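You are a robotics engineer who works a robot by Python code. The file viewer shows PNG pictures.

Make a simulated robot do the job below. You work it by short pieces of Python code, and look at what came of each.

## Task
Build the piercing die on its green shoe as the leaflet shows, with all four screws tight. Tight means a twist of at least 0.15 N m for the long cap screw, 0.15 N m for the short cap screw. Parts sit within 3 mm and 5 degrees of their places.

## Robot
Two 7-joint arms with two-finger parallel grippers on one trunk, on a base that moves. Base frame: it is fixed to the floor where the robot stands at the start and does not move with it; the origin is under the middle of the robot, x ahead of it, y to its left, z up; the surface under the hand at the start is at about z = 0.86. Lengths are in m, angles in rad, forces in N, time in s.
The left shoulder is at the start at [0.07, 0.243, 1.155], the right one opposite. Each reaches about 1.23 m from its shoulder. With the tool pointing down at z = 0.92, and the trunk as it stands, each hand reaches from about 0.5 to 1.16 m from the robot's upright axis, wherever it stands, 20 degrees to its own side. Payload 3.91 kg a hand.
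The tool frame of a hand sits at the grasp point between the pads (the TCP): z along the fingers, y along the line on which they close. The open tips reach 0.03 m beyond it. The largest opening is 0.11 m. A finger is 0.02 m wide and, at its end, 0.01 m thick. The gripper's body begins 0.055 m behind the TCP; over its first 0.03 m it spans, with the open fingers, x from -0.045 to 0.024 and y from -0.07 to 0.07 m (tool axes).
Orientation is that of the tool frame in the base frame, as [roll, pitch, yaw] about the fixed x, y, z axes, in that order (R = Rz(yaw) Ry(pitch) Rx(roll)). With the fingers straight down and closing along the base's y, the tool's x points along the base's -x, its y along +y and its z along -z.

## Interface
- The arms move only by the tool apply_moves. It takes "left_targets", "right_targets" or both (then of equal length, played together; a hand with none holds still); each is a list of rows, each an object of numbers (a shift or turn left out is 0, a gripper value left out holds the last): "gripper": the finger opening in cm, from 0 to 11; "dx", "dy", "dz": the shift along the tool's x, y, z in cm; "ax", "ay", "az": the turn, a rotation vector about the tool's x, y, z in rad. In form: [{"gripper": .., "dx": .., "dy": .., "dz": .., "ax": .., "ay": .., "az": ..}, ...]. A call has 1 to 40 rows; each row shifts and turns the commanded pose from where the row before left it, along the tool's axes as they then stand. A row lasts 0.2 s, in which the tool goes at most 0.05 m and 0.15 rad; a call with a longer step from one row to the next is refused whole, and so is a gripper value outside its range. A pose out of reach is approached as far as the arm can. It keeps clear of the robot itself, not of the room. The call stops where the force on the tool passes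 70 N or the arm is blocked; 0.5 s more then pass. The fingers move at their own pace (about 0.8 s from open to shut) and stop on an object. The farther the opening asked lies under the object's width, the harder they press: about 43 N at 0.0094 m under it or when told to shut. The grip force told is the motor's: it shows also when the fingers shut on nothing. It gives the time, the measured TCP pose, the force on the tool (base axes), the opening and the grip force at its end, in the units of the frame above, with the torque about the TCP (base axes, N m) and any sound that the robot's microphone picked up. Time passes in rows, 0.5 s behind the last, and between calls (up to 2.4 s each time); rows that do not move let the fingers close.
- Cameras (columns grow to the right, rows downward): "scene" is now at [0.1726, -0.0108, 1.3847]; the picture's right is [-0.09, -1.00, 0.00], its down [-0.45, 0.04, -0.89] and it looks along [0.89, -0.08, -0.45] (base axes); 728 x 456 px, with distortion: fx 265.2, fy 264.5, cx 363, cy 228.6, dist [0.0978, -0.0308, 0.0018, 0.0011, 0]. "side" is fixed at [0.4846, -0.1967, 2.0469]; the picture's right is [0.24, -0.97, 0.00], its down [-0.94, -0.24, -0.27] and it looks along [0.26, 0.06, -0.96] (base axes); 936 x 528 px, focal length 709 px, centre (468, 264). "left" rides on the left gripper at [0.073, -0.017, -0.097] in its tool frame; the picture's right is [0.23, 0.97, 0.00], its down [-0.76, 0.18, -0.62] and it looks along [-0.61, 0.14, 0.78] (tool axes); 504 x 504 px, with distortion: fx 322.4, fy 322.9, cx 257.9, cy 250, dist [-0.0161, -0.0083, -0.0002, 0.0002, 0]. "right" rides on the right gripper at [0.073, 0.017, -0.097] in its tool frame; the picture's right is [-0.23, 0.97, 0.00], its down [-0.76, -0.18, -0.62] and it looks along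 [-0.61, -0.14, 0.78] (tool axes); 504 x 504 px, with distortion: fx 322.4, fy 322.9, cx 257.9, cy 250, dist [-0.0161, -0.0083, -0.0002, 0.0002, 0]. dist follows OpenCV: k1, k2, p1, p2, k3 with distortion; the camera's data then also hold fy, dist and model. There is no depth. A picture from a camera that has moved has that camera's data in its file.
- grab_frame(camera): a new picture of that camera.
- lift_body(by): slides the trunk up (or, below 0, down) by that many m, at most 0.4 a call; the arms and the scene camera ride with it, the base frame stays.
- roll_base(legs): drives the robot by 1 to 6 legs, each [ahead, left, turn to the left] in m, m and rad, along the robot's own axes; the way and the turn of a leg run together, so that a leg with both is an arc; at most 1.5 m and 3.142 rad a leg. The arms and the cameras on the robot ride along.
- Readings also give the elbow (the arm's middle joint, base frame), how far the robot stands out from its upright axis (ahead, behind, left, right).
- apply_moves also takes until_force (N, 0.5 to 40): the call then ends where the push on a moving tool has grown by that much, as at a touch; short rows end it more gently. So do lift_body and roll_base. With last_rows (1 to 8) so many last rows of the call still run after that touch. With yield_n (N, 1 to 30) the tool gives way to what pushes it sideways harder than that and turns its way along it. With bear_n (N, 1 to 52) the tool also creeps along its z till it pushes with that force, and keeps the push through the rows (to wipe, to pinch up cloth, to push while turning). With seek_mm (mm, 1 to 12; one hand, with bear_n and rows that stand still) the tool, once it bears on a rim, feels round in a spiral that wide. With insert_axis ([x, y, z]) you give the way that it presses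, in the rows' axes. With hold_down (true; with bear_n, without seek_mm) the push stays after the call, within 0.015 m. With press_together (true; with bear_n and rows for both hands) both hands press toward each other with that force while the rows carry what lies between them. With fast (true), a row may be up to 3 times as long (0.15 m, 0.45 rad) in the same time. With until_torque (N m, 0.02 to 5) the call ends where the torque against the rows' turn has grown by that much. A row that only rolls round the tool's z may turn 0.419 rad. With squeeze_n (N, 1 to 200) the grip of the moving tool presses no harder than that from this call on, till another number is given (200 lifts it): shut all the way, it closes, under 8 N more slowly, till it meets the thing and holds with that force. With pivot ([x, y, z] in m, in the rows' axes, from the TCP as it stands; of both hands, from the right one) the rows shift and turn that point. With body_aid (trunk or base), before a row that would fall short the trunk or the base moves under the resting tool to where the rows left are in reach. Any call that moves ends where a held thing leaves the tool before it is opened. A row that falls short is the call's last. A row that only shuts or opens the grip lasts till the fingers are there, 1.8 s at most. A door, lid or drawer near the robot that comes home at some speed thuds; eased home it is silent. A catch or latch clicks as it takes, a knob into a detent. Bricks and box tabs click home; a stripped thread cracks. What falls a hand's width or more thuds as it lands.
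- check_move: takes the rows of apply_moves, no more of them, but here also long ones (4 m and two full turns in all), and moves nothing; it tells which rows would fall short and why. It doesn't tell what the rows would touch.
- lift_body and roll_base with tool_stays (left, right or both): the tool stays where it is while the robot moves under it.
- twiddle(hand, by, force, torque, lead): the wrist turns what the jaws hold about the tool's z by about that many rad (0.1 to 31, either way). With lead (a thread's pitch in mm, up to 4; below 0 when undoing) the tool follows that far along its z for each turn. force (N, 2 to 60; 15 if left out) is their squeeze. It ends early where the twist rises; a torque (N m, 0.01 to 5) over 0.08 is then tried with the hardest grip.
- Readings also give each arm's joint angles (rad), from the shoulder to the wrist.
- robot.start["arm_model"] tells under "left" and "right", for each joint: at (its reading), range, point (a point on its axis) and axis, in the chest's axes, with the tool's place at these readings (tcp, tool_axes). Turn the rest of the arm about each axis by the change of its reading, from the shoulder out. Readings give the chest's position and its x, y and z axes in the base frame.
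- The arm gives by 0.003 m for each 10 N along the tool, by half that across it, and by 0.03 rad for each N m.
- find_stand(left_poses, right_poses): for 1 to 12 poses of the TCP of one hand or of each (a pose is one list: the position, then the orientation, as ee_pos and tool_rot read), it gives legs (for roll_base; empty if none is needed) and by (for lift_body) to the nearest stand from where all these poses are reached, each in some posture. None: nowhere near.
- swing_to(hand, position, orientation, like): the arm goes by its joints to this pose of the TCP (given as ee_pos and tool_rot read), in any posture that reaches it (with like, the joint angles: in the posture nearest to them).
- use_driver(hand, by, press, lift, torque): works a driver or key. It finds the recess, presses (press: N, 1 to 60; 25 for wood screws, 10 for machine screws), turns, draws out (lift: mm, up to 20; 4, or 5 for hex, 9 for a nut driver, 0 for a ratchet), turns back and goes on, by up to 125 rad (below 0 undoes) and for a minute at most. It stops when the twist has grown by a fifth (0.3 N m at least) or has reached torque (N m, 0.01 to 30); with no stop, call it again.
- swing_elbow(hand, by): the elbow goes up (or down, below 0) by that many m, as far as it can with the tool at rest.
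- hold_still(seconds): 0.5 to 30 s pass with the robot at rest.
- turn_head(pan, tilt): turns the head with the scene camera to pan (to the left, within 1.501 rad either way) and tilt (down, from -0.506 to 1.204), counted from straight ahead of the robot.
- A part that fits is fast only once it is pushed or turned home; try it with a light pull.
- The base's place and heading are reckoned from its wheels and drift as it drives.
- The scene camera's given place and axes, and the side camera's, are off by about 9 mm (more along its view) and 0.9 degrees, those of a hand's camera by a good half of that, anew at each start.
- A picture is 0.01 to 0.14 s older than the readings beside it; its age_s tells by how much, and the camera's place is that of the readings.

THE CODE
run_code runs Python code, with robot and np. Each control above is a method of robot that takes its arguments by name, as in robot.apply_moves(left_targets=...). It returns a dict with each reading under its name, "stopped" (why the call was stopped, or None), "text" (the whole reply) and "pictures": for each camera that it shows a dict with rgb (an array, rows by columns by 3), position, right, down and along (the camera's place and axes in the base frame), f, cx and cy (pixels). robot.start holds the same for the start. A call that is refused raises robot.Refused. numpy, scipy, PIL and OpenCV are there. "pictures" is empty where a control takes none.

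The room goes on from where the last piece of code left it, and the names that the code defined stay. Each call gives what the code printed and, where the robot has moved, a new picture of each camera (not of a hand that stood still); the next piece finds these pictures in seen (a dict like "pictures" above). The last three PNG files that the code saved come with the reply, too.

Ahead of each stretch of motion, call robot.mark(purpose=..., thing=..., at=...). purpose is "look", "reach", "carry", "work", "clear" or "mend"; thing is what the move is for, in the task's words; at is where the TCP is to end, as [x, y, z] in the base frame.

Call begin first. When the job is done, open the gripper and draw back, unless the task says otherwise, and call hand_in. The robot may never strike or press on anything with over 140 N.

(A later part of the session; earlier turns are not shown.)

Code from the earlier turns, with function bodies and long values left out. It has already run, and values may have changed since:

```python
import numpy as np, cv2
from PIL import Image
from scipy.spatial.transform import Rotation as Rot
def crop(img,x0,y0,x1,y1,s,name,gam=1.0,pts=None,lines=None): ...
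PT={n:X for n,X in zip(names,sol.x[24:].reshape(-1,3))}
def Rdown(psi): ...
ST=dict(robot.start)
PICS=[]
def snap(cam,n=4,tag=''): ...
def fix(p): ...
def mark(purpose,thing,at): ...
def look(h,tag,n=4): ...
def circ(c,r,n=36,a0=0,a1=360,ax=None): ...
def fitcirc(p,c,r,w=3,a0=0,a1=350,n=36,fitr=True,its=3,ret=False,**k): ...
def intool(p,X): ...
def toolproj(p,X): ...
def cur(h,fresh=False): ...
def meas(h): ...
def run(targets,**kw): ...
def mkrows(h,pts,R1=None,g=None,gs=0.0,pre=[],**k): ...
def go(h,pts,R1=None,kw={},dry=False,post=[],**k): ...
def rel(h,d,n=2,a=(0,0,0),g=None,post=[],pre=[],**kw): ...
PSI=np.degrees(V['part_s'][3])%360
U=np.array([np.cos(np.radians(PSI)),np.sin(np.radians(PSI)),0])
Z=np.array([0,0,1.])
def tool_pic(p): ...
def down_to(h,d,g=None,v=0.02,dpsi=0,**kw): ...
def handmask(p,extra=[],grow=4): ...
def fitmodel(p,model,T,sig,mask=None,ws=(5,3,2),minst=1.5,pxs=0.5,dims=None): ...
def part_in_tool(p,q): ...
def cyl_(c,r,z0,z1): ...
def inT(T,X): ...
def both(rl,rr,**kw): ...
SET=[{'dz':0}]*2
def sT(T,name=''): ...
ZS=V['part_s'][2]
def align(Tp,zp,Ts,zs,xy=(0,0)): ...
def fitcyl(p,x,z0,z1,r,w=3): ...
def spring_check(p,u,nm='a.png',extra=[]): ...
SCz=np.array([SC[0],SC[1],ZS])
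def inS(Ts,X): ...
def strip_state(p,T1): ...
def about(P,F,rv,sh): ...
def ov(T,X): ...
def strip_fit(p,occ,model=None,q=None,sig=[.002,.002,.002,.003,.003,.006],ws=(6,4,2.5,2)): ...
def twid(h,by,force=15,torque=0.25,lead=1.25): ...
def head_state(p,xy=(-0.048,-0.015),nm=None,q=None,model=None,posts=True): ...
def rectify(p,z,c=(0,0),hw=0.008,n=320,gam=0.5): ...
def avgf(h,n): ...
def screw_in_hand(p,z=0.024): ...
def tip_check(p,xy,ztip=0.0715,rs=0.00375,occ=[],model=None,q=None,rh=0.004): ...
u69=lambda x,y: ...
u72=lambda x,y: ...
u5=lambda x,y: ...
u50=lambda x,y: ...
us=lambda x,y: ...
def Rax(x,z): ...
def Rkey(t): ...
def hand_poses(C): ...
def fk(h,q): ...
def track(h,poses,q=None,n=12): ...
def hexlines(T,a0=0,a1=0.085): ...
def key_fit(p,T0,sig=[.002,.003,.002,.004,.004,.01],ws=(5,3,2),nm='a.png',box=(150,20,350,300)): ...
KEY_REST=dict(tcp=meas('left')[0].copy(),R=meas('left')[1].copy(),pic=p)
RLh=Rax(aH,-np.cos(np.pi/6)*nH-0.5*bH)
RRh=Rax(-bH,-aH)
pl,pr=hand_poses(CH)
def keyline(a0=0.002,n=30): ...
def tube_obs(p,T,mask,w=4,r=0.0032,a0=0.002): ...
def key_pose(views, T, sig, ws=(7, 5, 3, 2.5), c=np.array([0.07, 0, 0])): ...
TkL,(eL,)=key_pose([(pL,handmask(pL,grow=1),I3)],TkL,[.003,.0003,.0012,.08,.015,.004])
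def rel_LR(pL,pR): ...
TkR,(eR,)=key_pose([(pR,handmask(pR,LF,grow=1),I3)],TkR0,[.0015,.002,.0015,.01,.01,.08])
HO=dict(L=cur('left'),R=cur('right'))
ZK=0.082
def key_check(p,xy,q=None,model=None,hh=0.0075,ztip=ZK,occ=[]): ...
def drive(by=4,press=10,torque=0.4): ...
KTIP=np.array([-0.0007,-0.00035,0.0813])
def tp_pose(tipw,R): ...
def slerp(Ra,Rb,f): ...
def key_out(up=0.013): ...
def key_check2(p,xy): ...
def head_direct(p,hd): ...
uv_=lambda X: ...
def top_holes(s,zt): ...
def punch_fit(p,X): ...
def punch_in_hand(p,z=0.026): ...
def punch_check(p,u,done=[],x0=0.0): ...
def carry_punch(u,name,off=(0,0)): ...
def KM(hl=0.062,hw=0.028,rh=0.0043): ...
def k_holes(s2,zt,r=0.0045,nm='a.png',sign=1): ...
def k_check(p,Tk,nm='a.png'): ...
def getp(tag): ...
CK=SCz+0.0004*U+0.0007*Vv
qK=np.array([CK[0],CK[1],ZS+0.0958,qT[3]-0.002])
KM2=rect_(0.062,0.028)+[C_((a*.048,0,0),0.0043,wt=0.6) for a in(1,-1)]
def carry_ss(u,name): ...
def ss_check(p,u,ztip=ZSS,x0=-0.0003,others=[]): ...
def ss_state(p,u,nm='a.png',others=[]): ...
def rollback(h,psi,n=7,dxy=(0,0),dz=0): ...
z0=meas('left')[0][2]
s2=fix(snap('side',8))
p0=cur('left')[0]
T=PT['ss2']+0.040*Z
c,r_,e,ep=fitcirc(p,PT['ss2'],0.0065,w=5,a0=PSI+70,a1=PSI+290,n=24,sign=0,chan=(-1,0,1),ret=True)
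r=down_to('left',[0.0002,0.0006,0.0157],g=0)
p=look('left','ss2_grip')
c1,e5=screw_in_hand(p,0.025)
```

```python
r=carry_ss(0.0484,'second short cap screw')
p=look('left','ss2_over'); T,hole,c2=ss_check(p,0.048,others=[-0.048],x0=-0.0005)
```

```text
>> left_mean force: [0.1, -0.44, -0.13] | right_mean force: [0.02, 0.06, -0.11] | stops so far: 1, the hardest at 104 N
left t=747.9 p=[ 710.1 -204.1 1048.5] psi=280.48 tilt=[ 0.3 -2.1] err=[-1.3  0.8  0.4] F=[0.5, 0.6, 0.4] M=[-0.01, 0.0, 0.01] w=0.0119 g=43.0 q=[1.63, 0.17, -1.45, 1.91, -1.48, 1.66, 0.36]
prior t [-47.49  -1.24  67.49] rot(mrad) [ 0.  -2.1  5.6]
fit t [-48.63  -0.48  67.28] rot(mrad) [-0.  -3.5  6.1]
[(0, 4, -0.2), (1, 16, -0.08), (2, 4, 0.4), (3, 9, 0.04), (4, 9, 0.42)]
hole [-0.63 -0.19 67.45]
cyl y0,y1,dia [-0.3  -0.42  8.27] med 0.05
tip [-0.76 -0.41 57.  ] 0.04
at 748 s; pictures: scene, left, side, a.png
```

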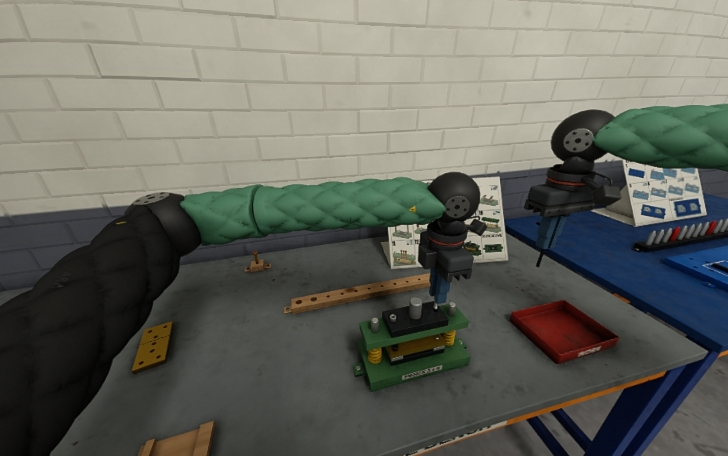

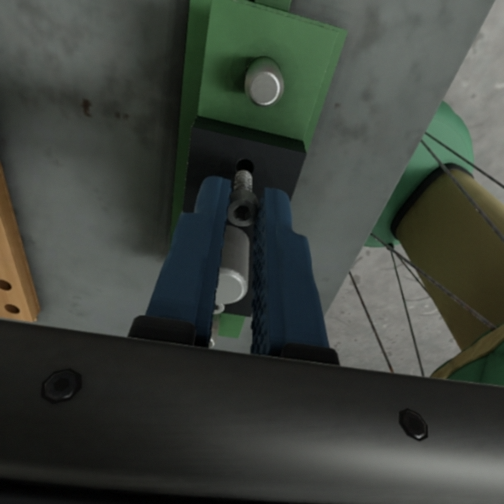

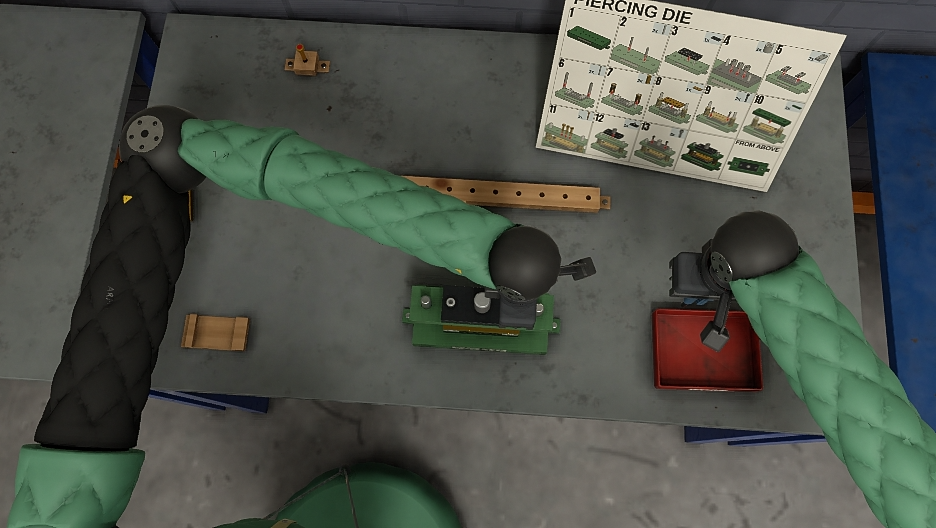

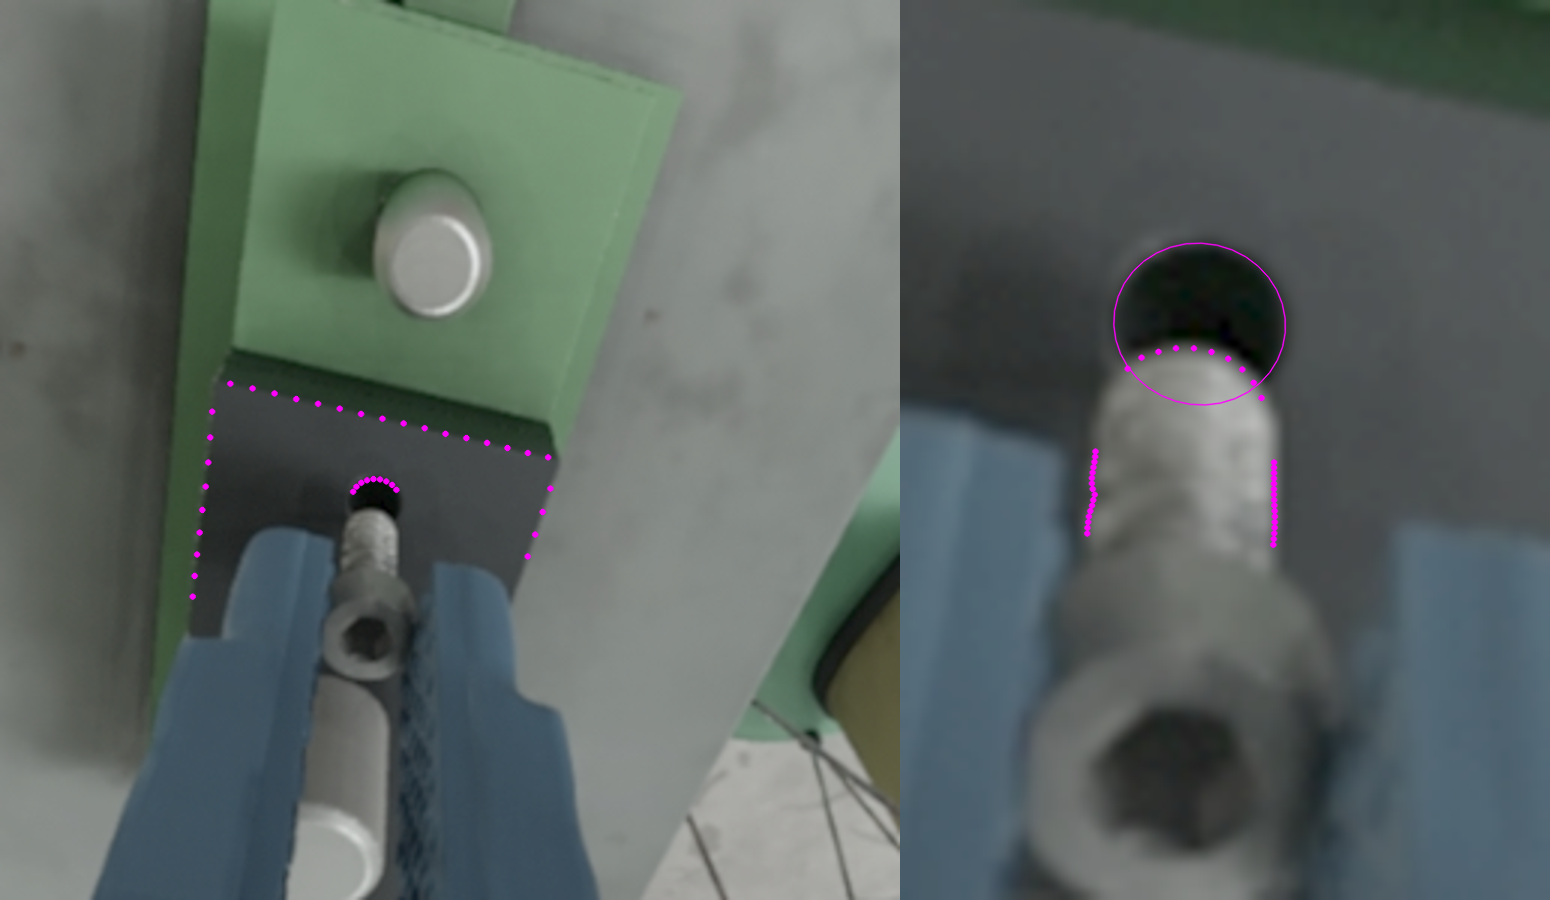

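```python
r=rel('left',[-0.0003,0.0005,0.0062],3,post=SET)
p=look('left','ss2_over2'); T,hole,c2=ss_check(p,0.048,others=[-0.048],x0=-0.0005)
```

```text
>> left_mean force: [0.1, -0.26, -0.05] | right_mean force: [-0.14, 0.01, -0.51] | stops so far: 1, the hardest at 104 N
left t=749.0 p=[ 710.4 -204.2 1041.9] psi=280.50 tilt=[ 2.4 -1.8] err=[ 0.1  0.2 -0.2] F=[-0.6, 0.6, 0.5] M=[0.01, 0.0, 0.0] w=0.0119 g=42.9 q=[1.63, 0.17, -1.46, 1.91, -1.49, 1.66, 0.36]
prior t [-47.61  -0.87  60.85] rot(mrad) [-2.  -2.2  6. ]
fit t [-48.54  -0.7   61.96] rot(mrad) [-2.2 -3.6  5.2]
[(0, 4, -0.17), (1, 16, -0.01), (2, 5, 0.32), (3, 8, 0.24)]
hole [-0.54 -0.45 62.13]
cyl y0,y1,dia [-0.31 -0.4   8.26] med 0.06
tip [-0.8  -0.36 57.  ] 0.08
at 749 s; pictures: scene, left, side, a.png
```

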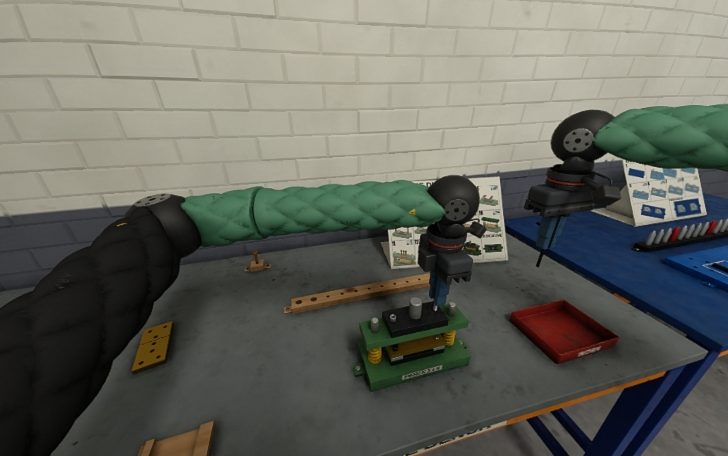

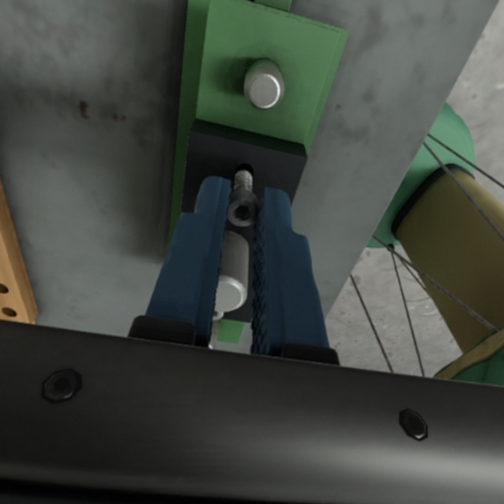

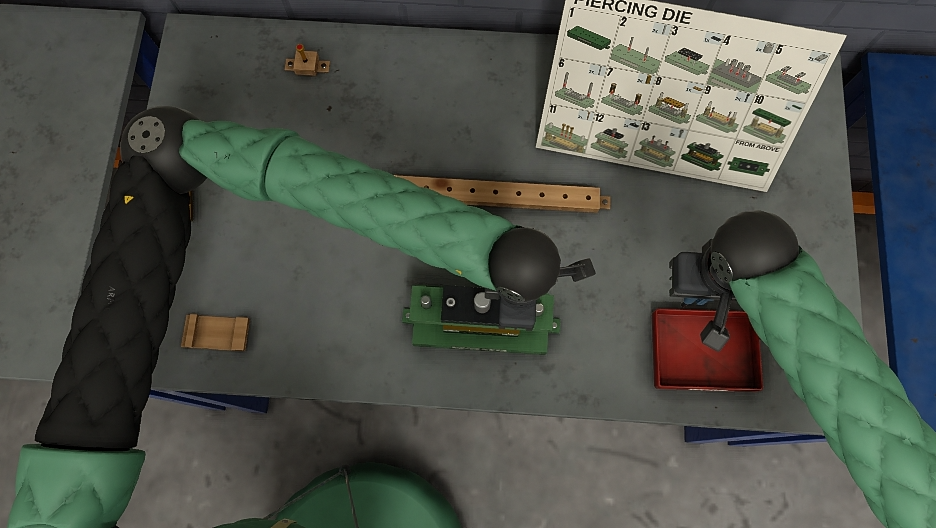

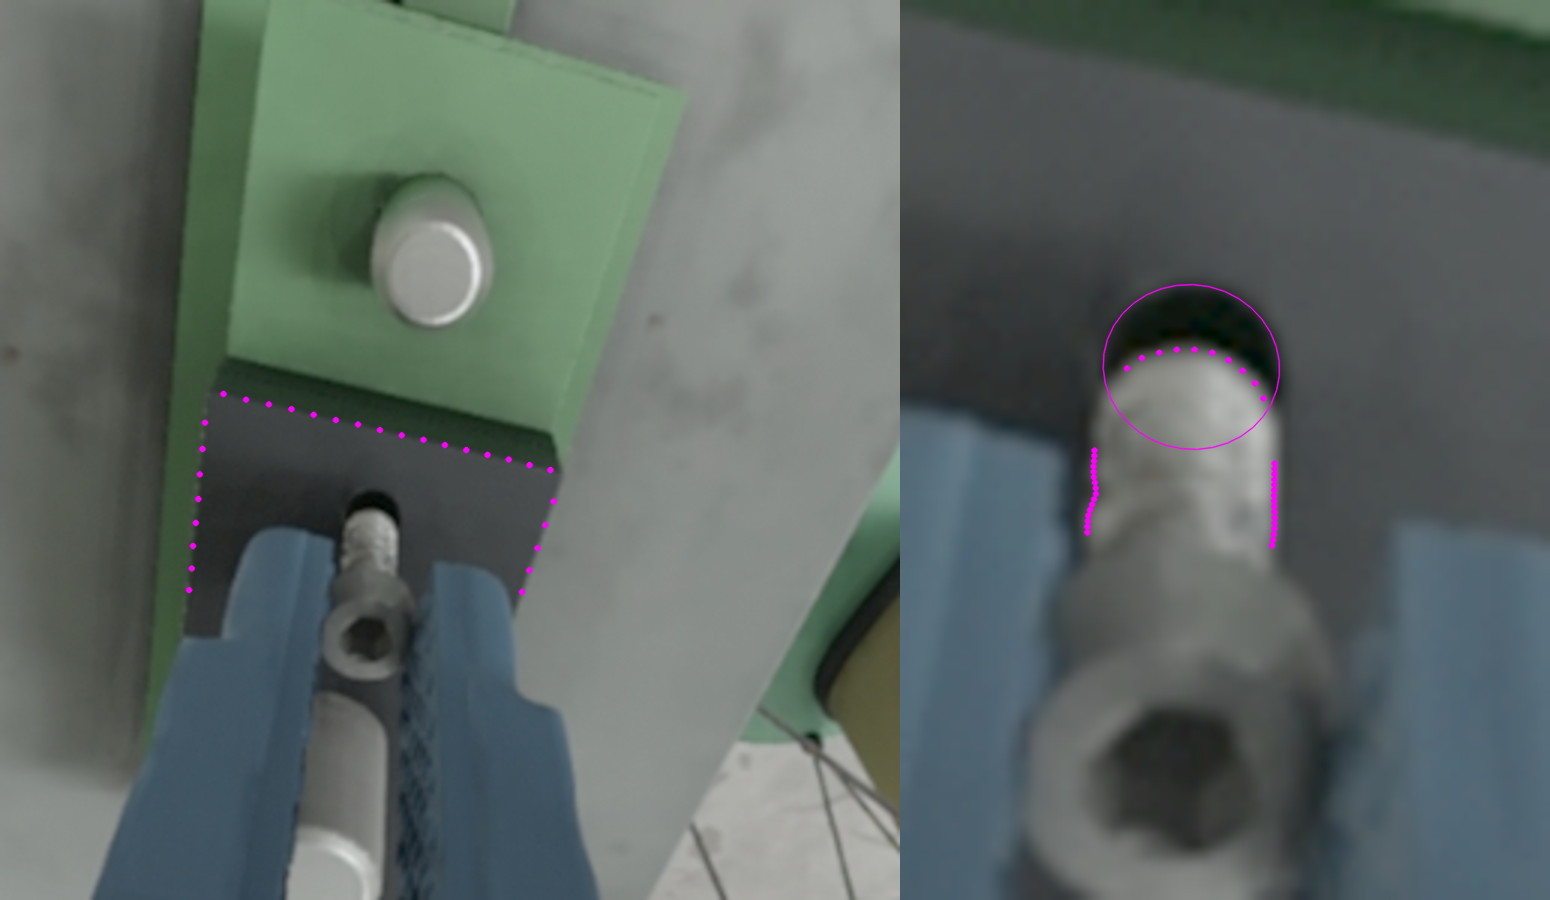

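```python
r=run({'left':[dict(dx=0.01,dz=0.1)]+[dict(dz=0.15)]*3+[dict(dz=0.2)]*10},until_force=4)
print((meas('left')[0]-SCz)@Z)
p=look('left','ss2_in'); T,hole,c1=ss_state(p,0.048,others=[-0.048])
```

```text
>> stops so far: 1, the hardest at 104 N | stopped in row 14 (left hand): the force on the tool changed by as much as was asked; the commanded pose now lies on the row's line, as far along as the tool got
left t=752.2 p=[ 709.6 -204.6 1020.5] psi=280.47 tilt=[ 2.9 -2.3] err=[-0.8 -0.1  3.9] F=[2.5, -1.3, -0.6] M=[-0.04, -0.06, -0.01] w=0.0118 g=42.8 q=[1.61, 0.17, -1.48, 1.92, -1.52, 1.64, 0.36]
0.1353044400005956
prior t [-47.87  -1.76  39.37] rot(mrad) [-2.4 -2.8  5.5]
fit t [-48.53  -0.18  40.11] rot(mrad) [-2.4 -2.9  4.8]
[(1, 16, 0.01), (2, 4, 0.05), (3, 5, 0.05)]
hole [-0.53  0.05 40.25]
head top [-0.01  0.17 25.  ] 0.05
at 752 s; pictures: scene, left, side, a.png
```

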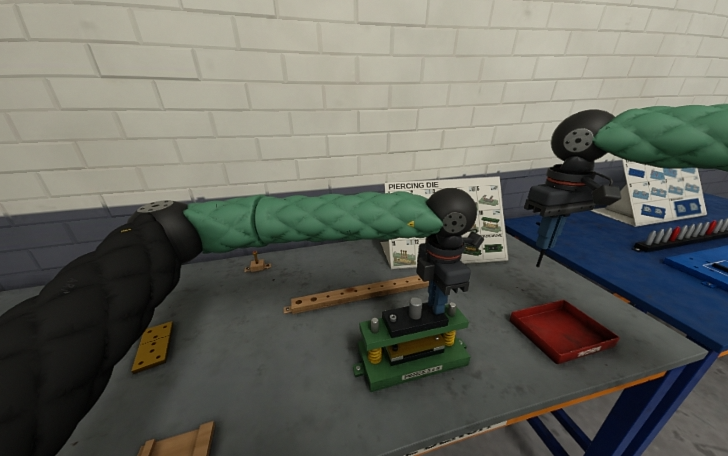

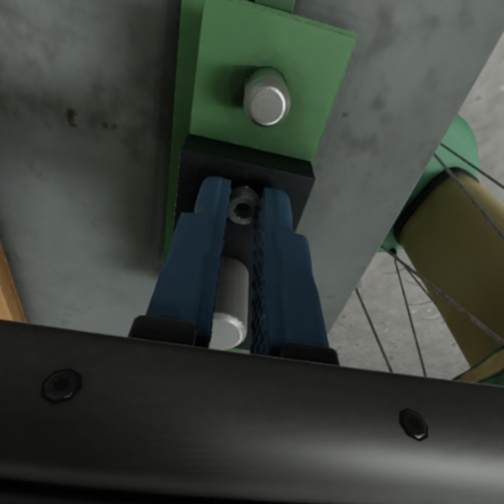

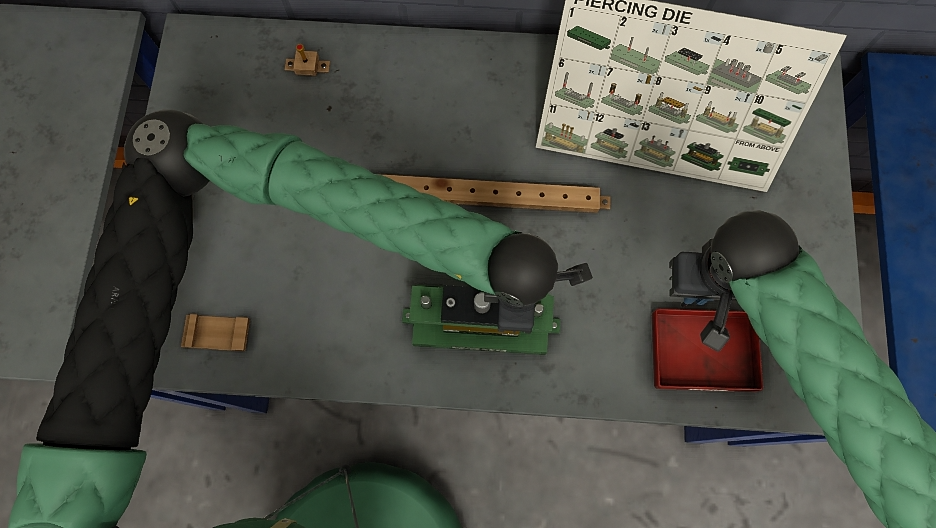

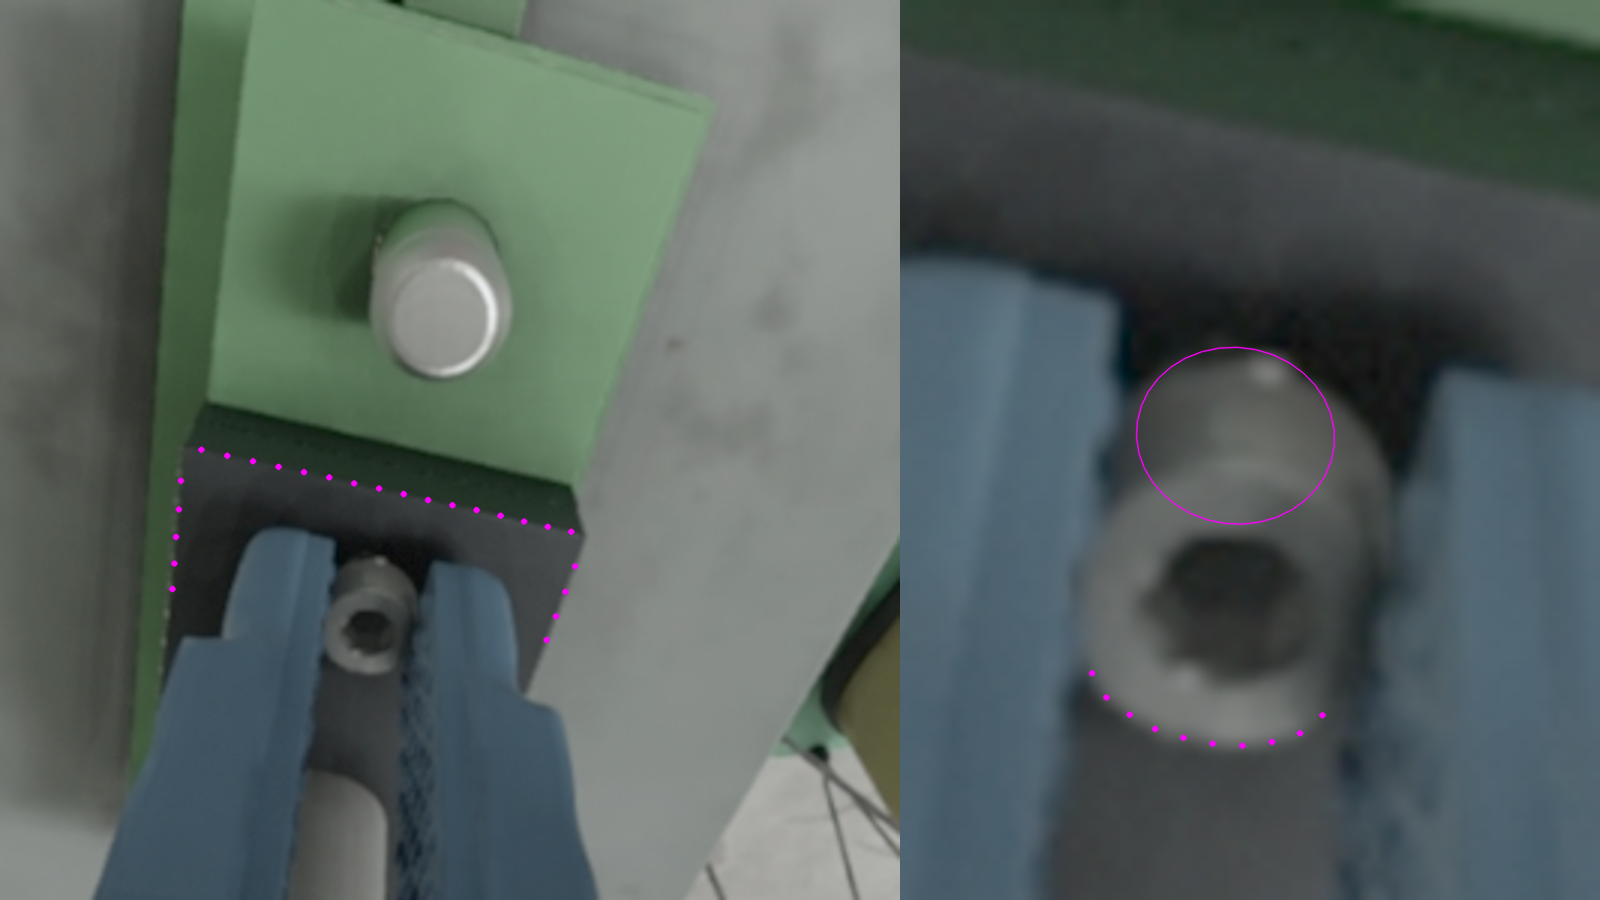

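```python
mark('work','second short cap screw',CK+0.048*U+0.130*Z)
r=rel('left',[0.0001,-0.0002,0.0018],2)
z0=meas('left')[0][2]
r=twid('left',31,force=43); print(r['stopped']); print('sank',z0-meas('left')[0][2])
p=look('left','ss2_tw1'); crop(p['rgb'],170,120,330,300,5,'a.png',0.5)
pg=dict(p,rgb=255*(p['rgb']/255.)**0.6); tp=tool_pic(pg); c1,r_,er,e5=fitcirc(tp,np.array([0,0,0.025]),0.0065,w=3,a0=80,a1=280,n=20,ret=True); print('head',c1*1000,r_*2000,er)
```

```text
>> stops so far: 1, the hardest at 104 N
left t=752.8 p=[ 709.6 -204.7 1020.4] psi=280.47 tilt=[ 3.4 -2.6] err=[-1.1 -0.1  1.8] F=[3.9, -0.5, 5.6] M=[-0.01, -0.05, 0.02] w=0.0118 g=42.9 q=[1.61, 0.17, -1.48, 1.92, -1.52, 1.64, 0.36]
  >> left_mean force: [-0.05, -0.14, -0.16] | right_mean force: [0.06, 0.06, -0.13] | stops so far: 1, the hardest at 104 N | fingers rolled: 21.817 | strokes: 8
left t=820.3 p=[ 711.6 -204.  1015.3] psi=109.30 tilt=[ -5.6 -15.2] F=[0.0, -0.3, 0.6] M=[0.02, 0.0, 0.01] w=0.0204 g=0.0 q=[1.55, 0.17, -1.44, 1.92, -1.55, 1.68, -2.63]
None
sank 0.005072944313555761
head [ 0.1805 -0.2725 25.    ] 13.135353799509566 0.05600809674872832
at 820 s; pictures: scene, left, side, a.png
```

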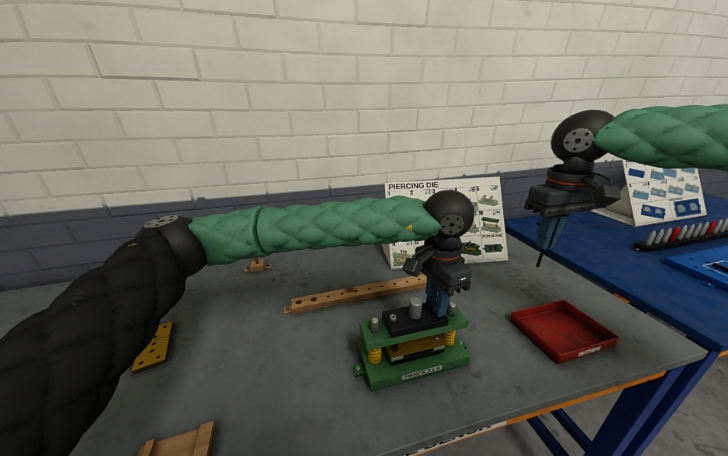

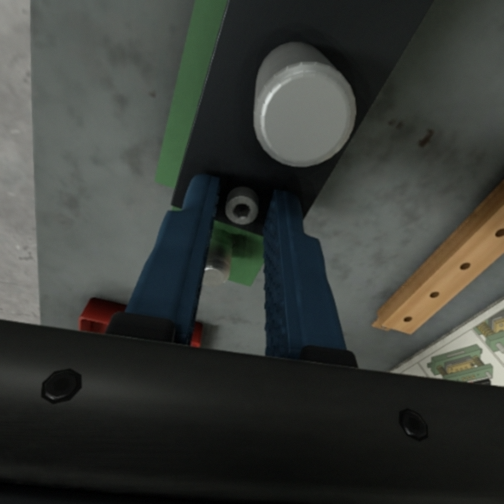

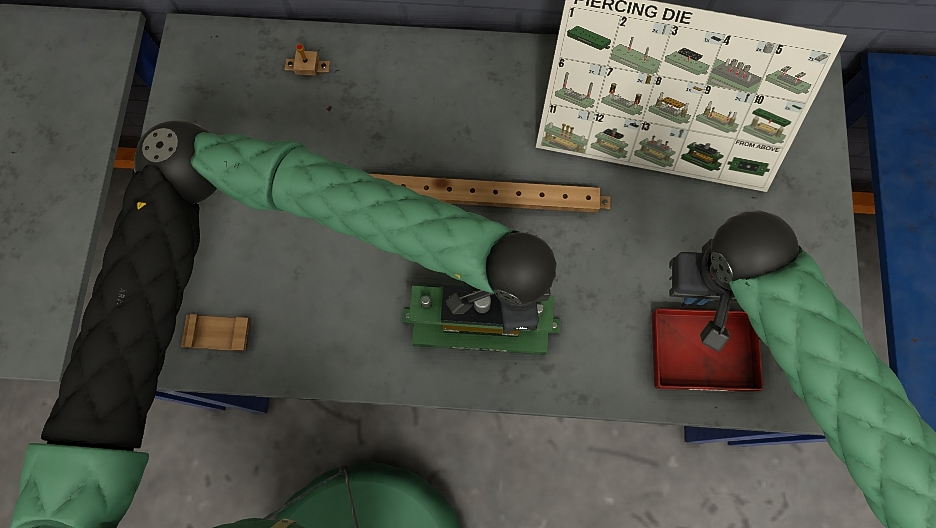

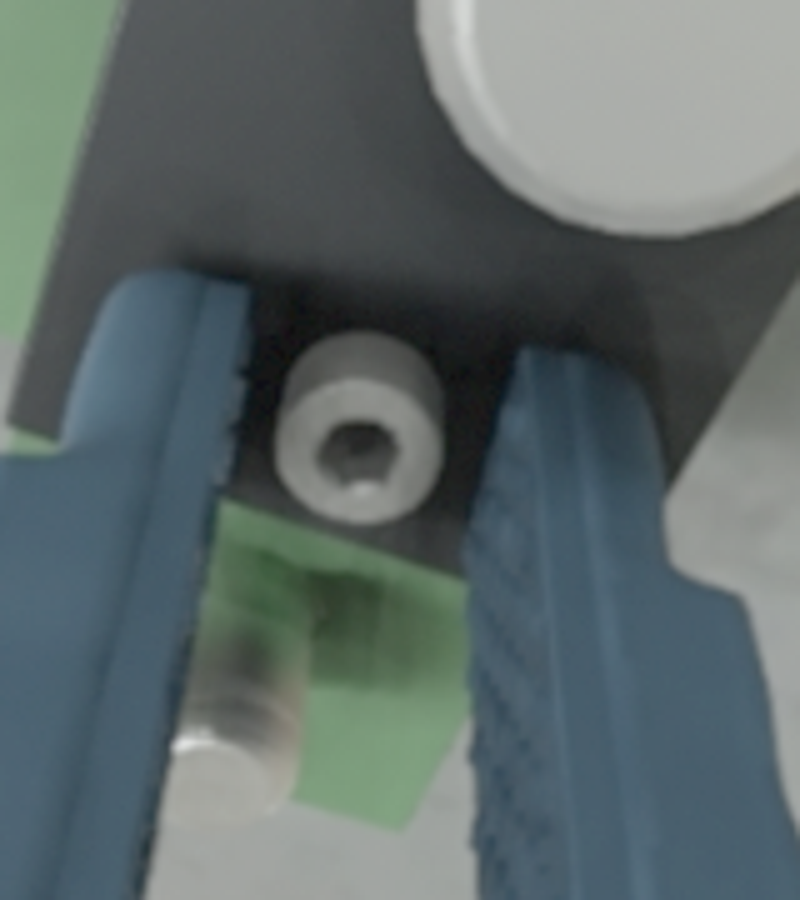

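```python
r=rollback('left',PSI,n=8)
z0=meas('left')[0][2]
r=twid('left',9,force=43,torque=0.08); print(r['stopped']); print('sank',z0-meas('left')[0][2])
p=look('left','ss2_tw2'); crop(p['rgb'],170,120,330,300,5,'a.png',0.5)
```

```text
[-0.0103  0.0125 -0.0001] 2.9850744962733384
  >> stops so far: 1, the hardest at 104 N
left t=822.6 p=[ 711.7 -203.3 1015.9] psi=280.69 tilt=[-0.8  3.8] err=[0.1 0.6 0.5] F=[-0.1, -0.3, -0.2] M=[-0.01, 0.01, -0.01] w=0.0204 g=0.2 q=[1.58, 0.16, -1.46, 1.92, -1.54, 1.67, 0.37]
  >> left_mean force: [-0.01, 0.0, 0.54] | right_mean force: [-0.23, 0.07, 0.0] | stops so far: 1, the hardest at 104 N | fingers rolled: 3.037 | strokes: 4 | stopped: the twist at the wrist rose to the torque asked for
left t=844.0 p=[ 710.3 -203.5 1013.8] psi=268.70 tilt=[-0.1 12.8] F=[0.2, 0.1, 0.2] M=[0.02, -0.01, 0.01] w=0.0193 g=0.0 q=[1.57, 0.16, -1.46, 1.92, -1.54, 1.68, 0.16]
the twist at the wrist rose to the torque asked for
sank 0.002043068459550712
at 844 s; pictures: scene, left, side, a.png
```

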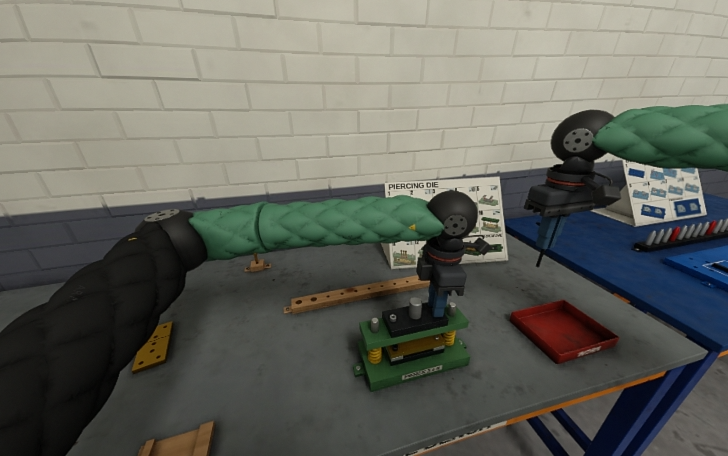

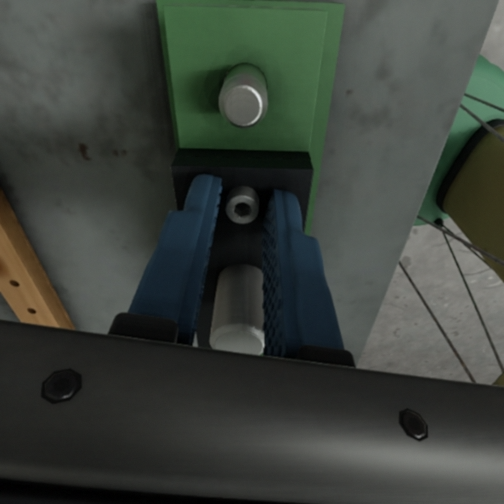

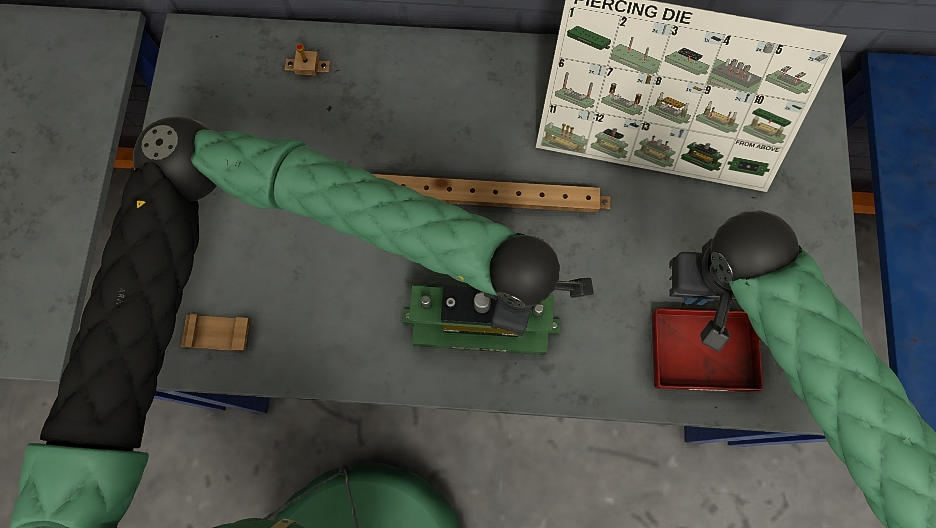

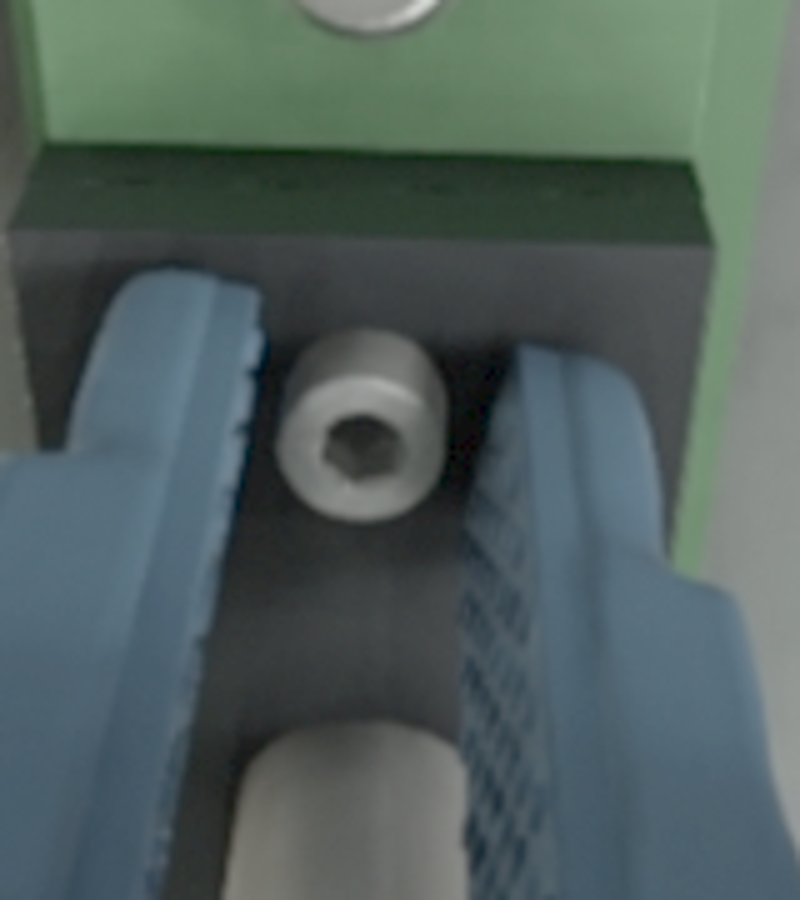

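```python
np.set_printoptions(precision=4,suppress=True)
for k in HO: print(k,HO[k])
print('KEY_REST',KEY_REST)
print('pl,pr',pl,pr); print('RLh',RLh); print('RRh',RRh); print('TkL',TkL); print('TkR',TkR); print(KTIP,ZK)
print([x.get('tag') for x in PICS if x.get('tag') and ('key' in x.get('tag') or 'ho' in x.get('tag')[:2] or 'hand' in x.get('tag'))])
print(cur('right'),ST['right_joint angles'])
```

```text
L (array([0.7528, 0.009 , 1.0907]), array([[ 0.0012, -0.8659, -0.5002],
       [-0.502 ,  0.4321, -0.7492],
       [ 0.8648,  0.252 , -0.4342]]))
R (array([ 0.74  , -0.0314,  1.1198]), array([[-0.9989,  0.0478, -0.    ],
       [ 0.0415,  0.8659,  0.4984],
       [ 0.0239,  0.4978, -0.8669]]))
KEY_REST {'tcp': array([0.5656, 0.2957, 0.8971]), 'R': array([[ 0.1223, -0.9205, -0.371 ],
       [-0.9925, -0.1119, -0.0494],
       [ 0.004 ,  0.3743, -0.9273]]), 'pic': {'position': array([0.6262, 0.2299, 0.981 ]), 'right': array([-0.8687, -0.3345,  0.3654]), 'down': array([-0.026 ,  0.7674,  0.6407]), 'along': array([-0.4946,  0.547 , -0.6753]), 'f': 322.4, 'cx': 257.9, 'cy': 250.0, 'fy': 322.9, 'dist': array([-0.0161, -0.0083, -0.0002,  0.0002,  0.    ]), 'model': 'radial', 'age_s': 0.028, 'rgb': array([[[88, 92, 86],
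        [88, 92, 87],
        [88, 92, 87],
        ...,
        [61, 57, 34],
        [61, 57, 34],
        [61, 57, 34]],

       [[87, 92, 86],
        [88, 93, 87],
        [87, 92, 87],
        ...,
        [61, 56, 33],
        [61, 57, 34],
        [61, 57, 34]],

       [[87, 91, 86],
        [87, 91, 87],
        [88, 93, 88],
        ...,
        [61, 57, 33],
        [60, 57, 33],
        [61, 57, 34]],

       ...,

       [[19, 22, 21],
        [18, 21, 20],
        [18, 21, 20],
        ...,
        [45, 46, 42],
        [45, 46, 42],
        [45, 46, 42]],

       [[20, 22, 21],
        [20, 22, 21],
        [19, 22, 21],
        ...,
        [47, 48, 45],
        [46, 47, 43],
        [46, 47, 43]],

       [[20, 23, 21],
        [19, 22, 21],
        [19, 21, 21],
        ...,
        [48, 49, 45],
        [48, 49, 45],
        [48, 49, 45]]], shape=(504, 504, 3), dtype=uint8), 'cam': 'left', 'tag': 'key gripped', 'tcp': (array([0.5637, 0.2961, 0.8988]), array([[ 0.1215, -0.9203, -0.3718],
       [-0.9926, -0.1108, -0.0502],
       [ 0.005 ,  0.3752, -0.9269]])), 'w': 0.0051, 'id': 105, 'tool': (array([0.5656, 0.2957, 0.8971]), array([[ 0.1223, -0.9205, -0.371 ],
       [-0.9925, -0.1119, -0.0494],
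       [ 0.004 ,  0.3743, -0.9273]])), 'Rt': (array([[-0.8695, -0.0236, -0.4934],
       [-0.3311,  0.7691,  0.5467],
       [ 0.3666,  0.6387, -0.6766]]), array([0.6135, 0.2345, 0.9726]))}}
pl,pr [0.753  0.0095 1.0913] [ 0.74   -0.0325  1.119 ]
RLh [[ 0.    -0.866 -0.5  ]
 [-0.5    0.433 -0.75 ]
 [ 0.866  0.25  -0.433]]
RRh [[-1.    -0.    -0.   ]
 [-0.     0.866  0.5  ]
 [-0.     0.5   -0.866]]
TkL (array([-0.0364,  0.0004,  0.0248]), array([[ 1.    ,  0.0009,  0.0002],
       [ 0.0007, -0.9213,  0.3888],
       [ 0.0005, -0.3888, -0.9213]]))
TkR (array([-0.0003,  0.001 ,  0.0823]), array([[-0.0008, -0.9999,  0.0134],
       [-0.0058,  0.0134,  0.9999],
       [-1.    ,  0.0007, -0.0058]]))
[-0.0007 -0.0003  0.0813] 0.082
['over key', 'over key 2', 'key gripped', 'handover L', 'handover R', 'handover L2', 'handover R2', 'key in right', 'key over FL', 'key over FL 2', 'key over FL 3', 'key on FL', 'key turned FL', 'key out FL', 'key over BR', 'key over BR 2', 'key turned BR']
(array([ 0.7593, -0.44  ,  1.1303]), array([[-0.9843, -0.1767,  0.0002],
       [-0.1767,  0.9843, -0.0015],
       [ 0.0001, -0.0015, -1.    ]])) [-0.445, 1.981, 0.602, 2.077, 1.939, -1.494, 0.527]
at 844 s; pictures: none, as the robot has not moved
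```

```python
PLW=HO['L'][0]-0.12*RLh[:,2]
p0=cur('left')[0]
rl=mkrows('left',[np.array([p0[0],p0[1],1.10]),np.array([0.76,-0.05,1.15]),PLW],RLh,rad=[0.025,0.08],rs=(0.2,1.0))
H2=CK+0.048*U+0.104*Z; TR=H2+(0.0813+0.008)*Z
pr0=cur('right')[0]
rr=mkrows('right',[np.array([TR[0],TR[1],1.13]),TR],210,rad=0.04,rs=(0,0.7))
print(len(rl),len(rr),PLW,TR)
print(robot.check_move(left_targets=rl)['text'][:500]); print(robot.check_move(right_targets=rr)['text'][:500])
def trace(h,rows):
    p,R=cur(h); p=p.copy(); out=[]
    for w in rows:
        p=p+R@np.array([w.get('dx',0),w.get('dy',0),w.get('dz',0)])/100; R=R@Rot.from_rotvec([w.get('ax',0),w.get('ay',0),w.get('az',0)]).as_matrix(); out.append((p.copy(),R.copy()))
    return out
for i,(a,R) in enumerate(trace('left',rl)): print(i,np.round(a,3),np.round(R[:,2],2),np.round(a+R@[0.085,-0.017,-0.11],3))
for i,(a,R) in enumerate(trace('right',rr)): print(i,np.round(a,3))
```

```text
13 9 [0.8128 0.099  1.1427] [ 0.7114 -0.2046  1.0785]
every row is in reach
right hand would fall short: row 5, 6, 7, 8 (row 5: the arm would meet the other arm; short by 0.021 m and 0.035 rad; the last pose is in reach with the trunk moved by -0.25 m; with body_aid the robot looks for a place from which the rows are in reach)
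0 [ 0.71  -0.203  1.023] [-0.    0.01 -1.  ] [ 0.725 -0.29   1.132]
1 [ 0.71  -0.203  1.049] [-0.    0.01 -1.  ] [ 0.725 -0.29   1.158]
2 [ 0.711 -0.2    1.091] [-0.    0.01 -1.  ] [ 0.726 -0.287  1.2  ]
3 [ 0.723 -0.165  1.113] [-0.05 -0.08 -1.  ] [ 0.741 -0.241  1.229]
4 [ 0.735 -0.128  1.124] [-0.11 -0.2  -0.97] [ 0.758 -0.191  1.248]
5 [ 0.745 -0.097  1.134] [-0.17 -0.31 -0.93] [ 0.774 -0.144  1.262]
6 [ 0.755 -0.066  1.141] [-0.24 -0.42 -0.88] [ 0.79  -0.099  1.272]
7 [ 0.765 -0.036  1.145] [-0.3  -0.51 -0.8 ] [ 0.808 -0.053  1.277]
8 [ 0.776 -0.005  1.147] [-0.36 -0.6  -0.72] [ 0.826 -0.008  1.278]
9 [0.788 0.029 1.146] [-0.42 -0.67 -0.62] [0.845 0.04  1.273]
10 [0.801 0.065 1.144] [-0.47 -0.72 -0.51] [0.865 0.09  1.266]
11 [0.81  0.091 1.143] [-0.49 -0.74 -0.45] [0.878 0.121 1.261]
12 [0.813 0.099 1.143] [-0.5  -0.75 -0.43] [0.883 0.132 1.26 ]
0 [ 0.758 -0.432  1.13 ]
1 [ 0.753 -0.407  1.13 ]
2 [ 0.744 -0.367  1.13 ]
3 [ 0.736 -0.325  1.13 ]
4 [ 0.727 -0.284  1.13 ]
5 [ 0.719 -0.242  1.13 ]
6 [ 0.712 -0.209  1.112]
7 [ 0.711 -0.205  1.087]
8 [ 0.711 -0.205  1.078]
at 844 s; pictures: scene, side
```

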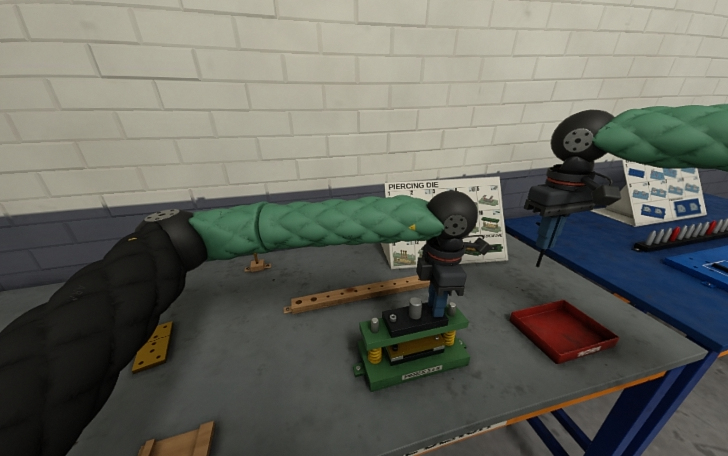

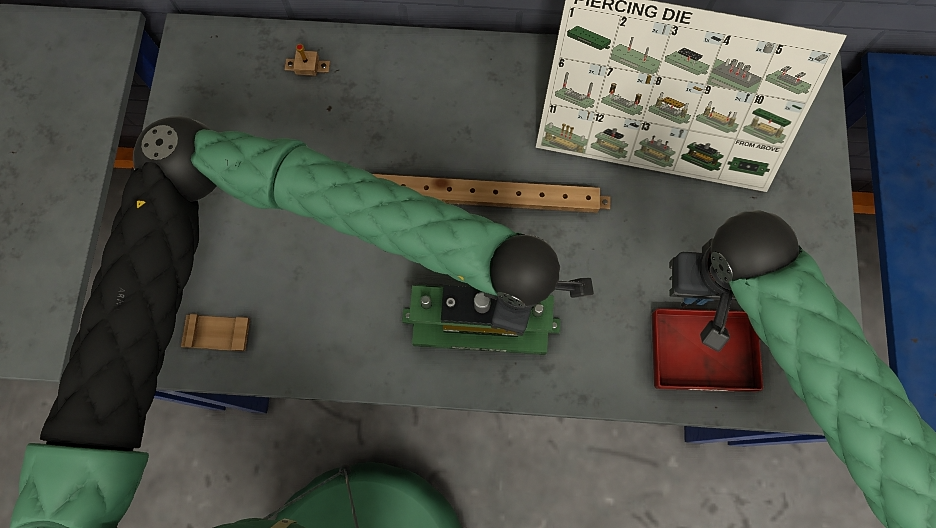

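```python
rr2=[{'dz':0}]*8+rr+SET; rl2=rl+[{'dz':0}]*(len(rr2)-len(rl))
t=robot.check_move(left_targets=rl2,right_targets=rr2)['text']; print(t[:500])
if 'short' not in t:
    mark('reach','second short cap screw',H2+0.0755*Z)
    r=both(rl2,rr2)
    def kk_check(p,u,ztip=0.0813):
        pg=dict(p,rgb=255*(p['rgb']/255.)**0.6); T0=part_in_tool(p,qK)
        occ=[cyl_((0,0),0.005,0.03,ztip+0.001),inT(T0,cyl_((0,0),0.014,0,0.039))]+[inT(T0,cyl_((s_*0.087,0),0.009,-0.018,0.009)) for s_ in(1,-1)]+[inT(T0,cyl_((d,0),0.0075,0,0.009)) for d in(0.048,-0.048)]
        T,e,rp=fitmodel(pg,KM2[:4],T0,[.002,.002,.001,.002,.002,.005],handmask(p,occ,2),ws=(6,4,2.5,2)); sT(T0,'prior'); sT(T,'fit'); print(rp)
        hd=inT(T,np.array([u,0,0.008])); print('head by plate',np.round(hd*1000,2))
        tp=tool_pic(pg)
        c,r_,er,e3=fitcirc(tp,hd+[0,0,0.008],0.0065,w=3,a0=-75,a1=75,n=16,fitr=False,ret=True); print('head foot',np.round(c*1000,2),round(er,2))
        y,e2=fitcyl(p,-0.0003,0.055,ztip-0.008,0.003,w=3)
        c2,r_,er,e6=fitcirc(tp,np.array([-0.0003,y[1],ztip-0.0005]),0.003,w=2,a0=-50,a1=50,n=8,fitr=False,ret=True); print('tip',np.round(c2*1000,2),round(er,2))
        a=crop(p['rgb'],60,40,420,300,3.5,None,0.6,pts=e); b=crop(p['rgb'],225,115,290,206,10,None,0.6,pts=np.vstack([e2,e6,e3]),lines=[toolproj(p,circ(hd,r)) for r in(0.0064,0.0035)]); b2=crop(p['rgb'],225,115,290,206,10,None,0.6)
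        Image.fromarray(a).save('b.png'); Image.fromarray(np.hstack([b,b2])).save('a.png'); return T,hd,c,c2
    p=look('right','key over SR'); T,hd,c,c2=kk_check(p,0.048)
```

```text
every row is in reach
  >> left_mean force: [0.11, -0.05, -0.01] | right_mean force: [0.03, -0.06, -0.28] | stops so far: 1, the hardest at 104 N
left t=848.7 p=[ 812.5   99.7 1141.2] psi=269.91 tilt=[-501.  -751.5] err=[-0.4  0.7 -1.5] F=[-0.1, 0.4, 0.1] M=[0.05, 0.0, 0.08] w=0.0193 g=0.1 q=[1.14, 0.72, -0.83, 1.85, -0.78, 1.5, -0.7]
right t=848.7 p=[ 713.2 -203.5 1076.3] psi=209.85 tilt=[ 4.7 -6. ] err=[ 1.8  1.1 -2.2] F=[0.8, 0.7, 0.1] M=[0.02, 0.01, -0.01] w=0.0055 g=42.8 q=[-0.65, 2.34, 0.78, 2.28, 2.0, -1.18, 0.62]
prior t [-13.84  45.94  95.01] rot(mrad) [   -7.2    -3.7 -1227. ]
fit t [-15.8   46.75  96.87] rot(mrad) [   -8.3    -2.5 -1230.8]
[(0, 14, -0.03), (1, 16, -0.02), (2, 28, 0.08), (3, 12, 0.97)]
head by plate [ 0.18  1.44 89.18]
head foot [-1.02  0.94 97.18] 0.28
cyl y0,y1,dia [-0.25 -0.55  5.06] med 0.13
tip [-0.7  -0.12 80.8 ] 0.07
at 849 s; pictures: scene, right, left, side, b.png, a.png
```

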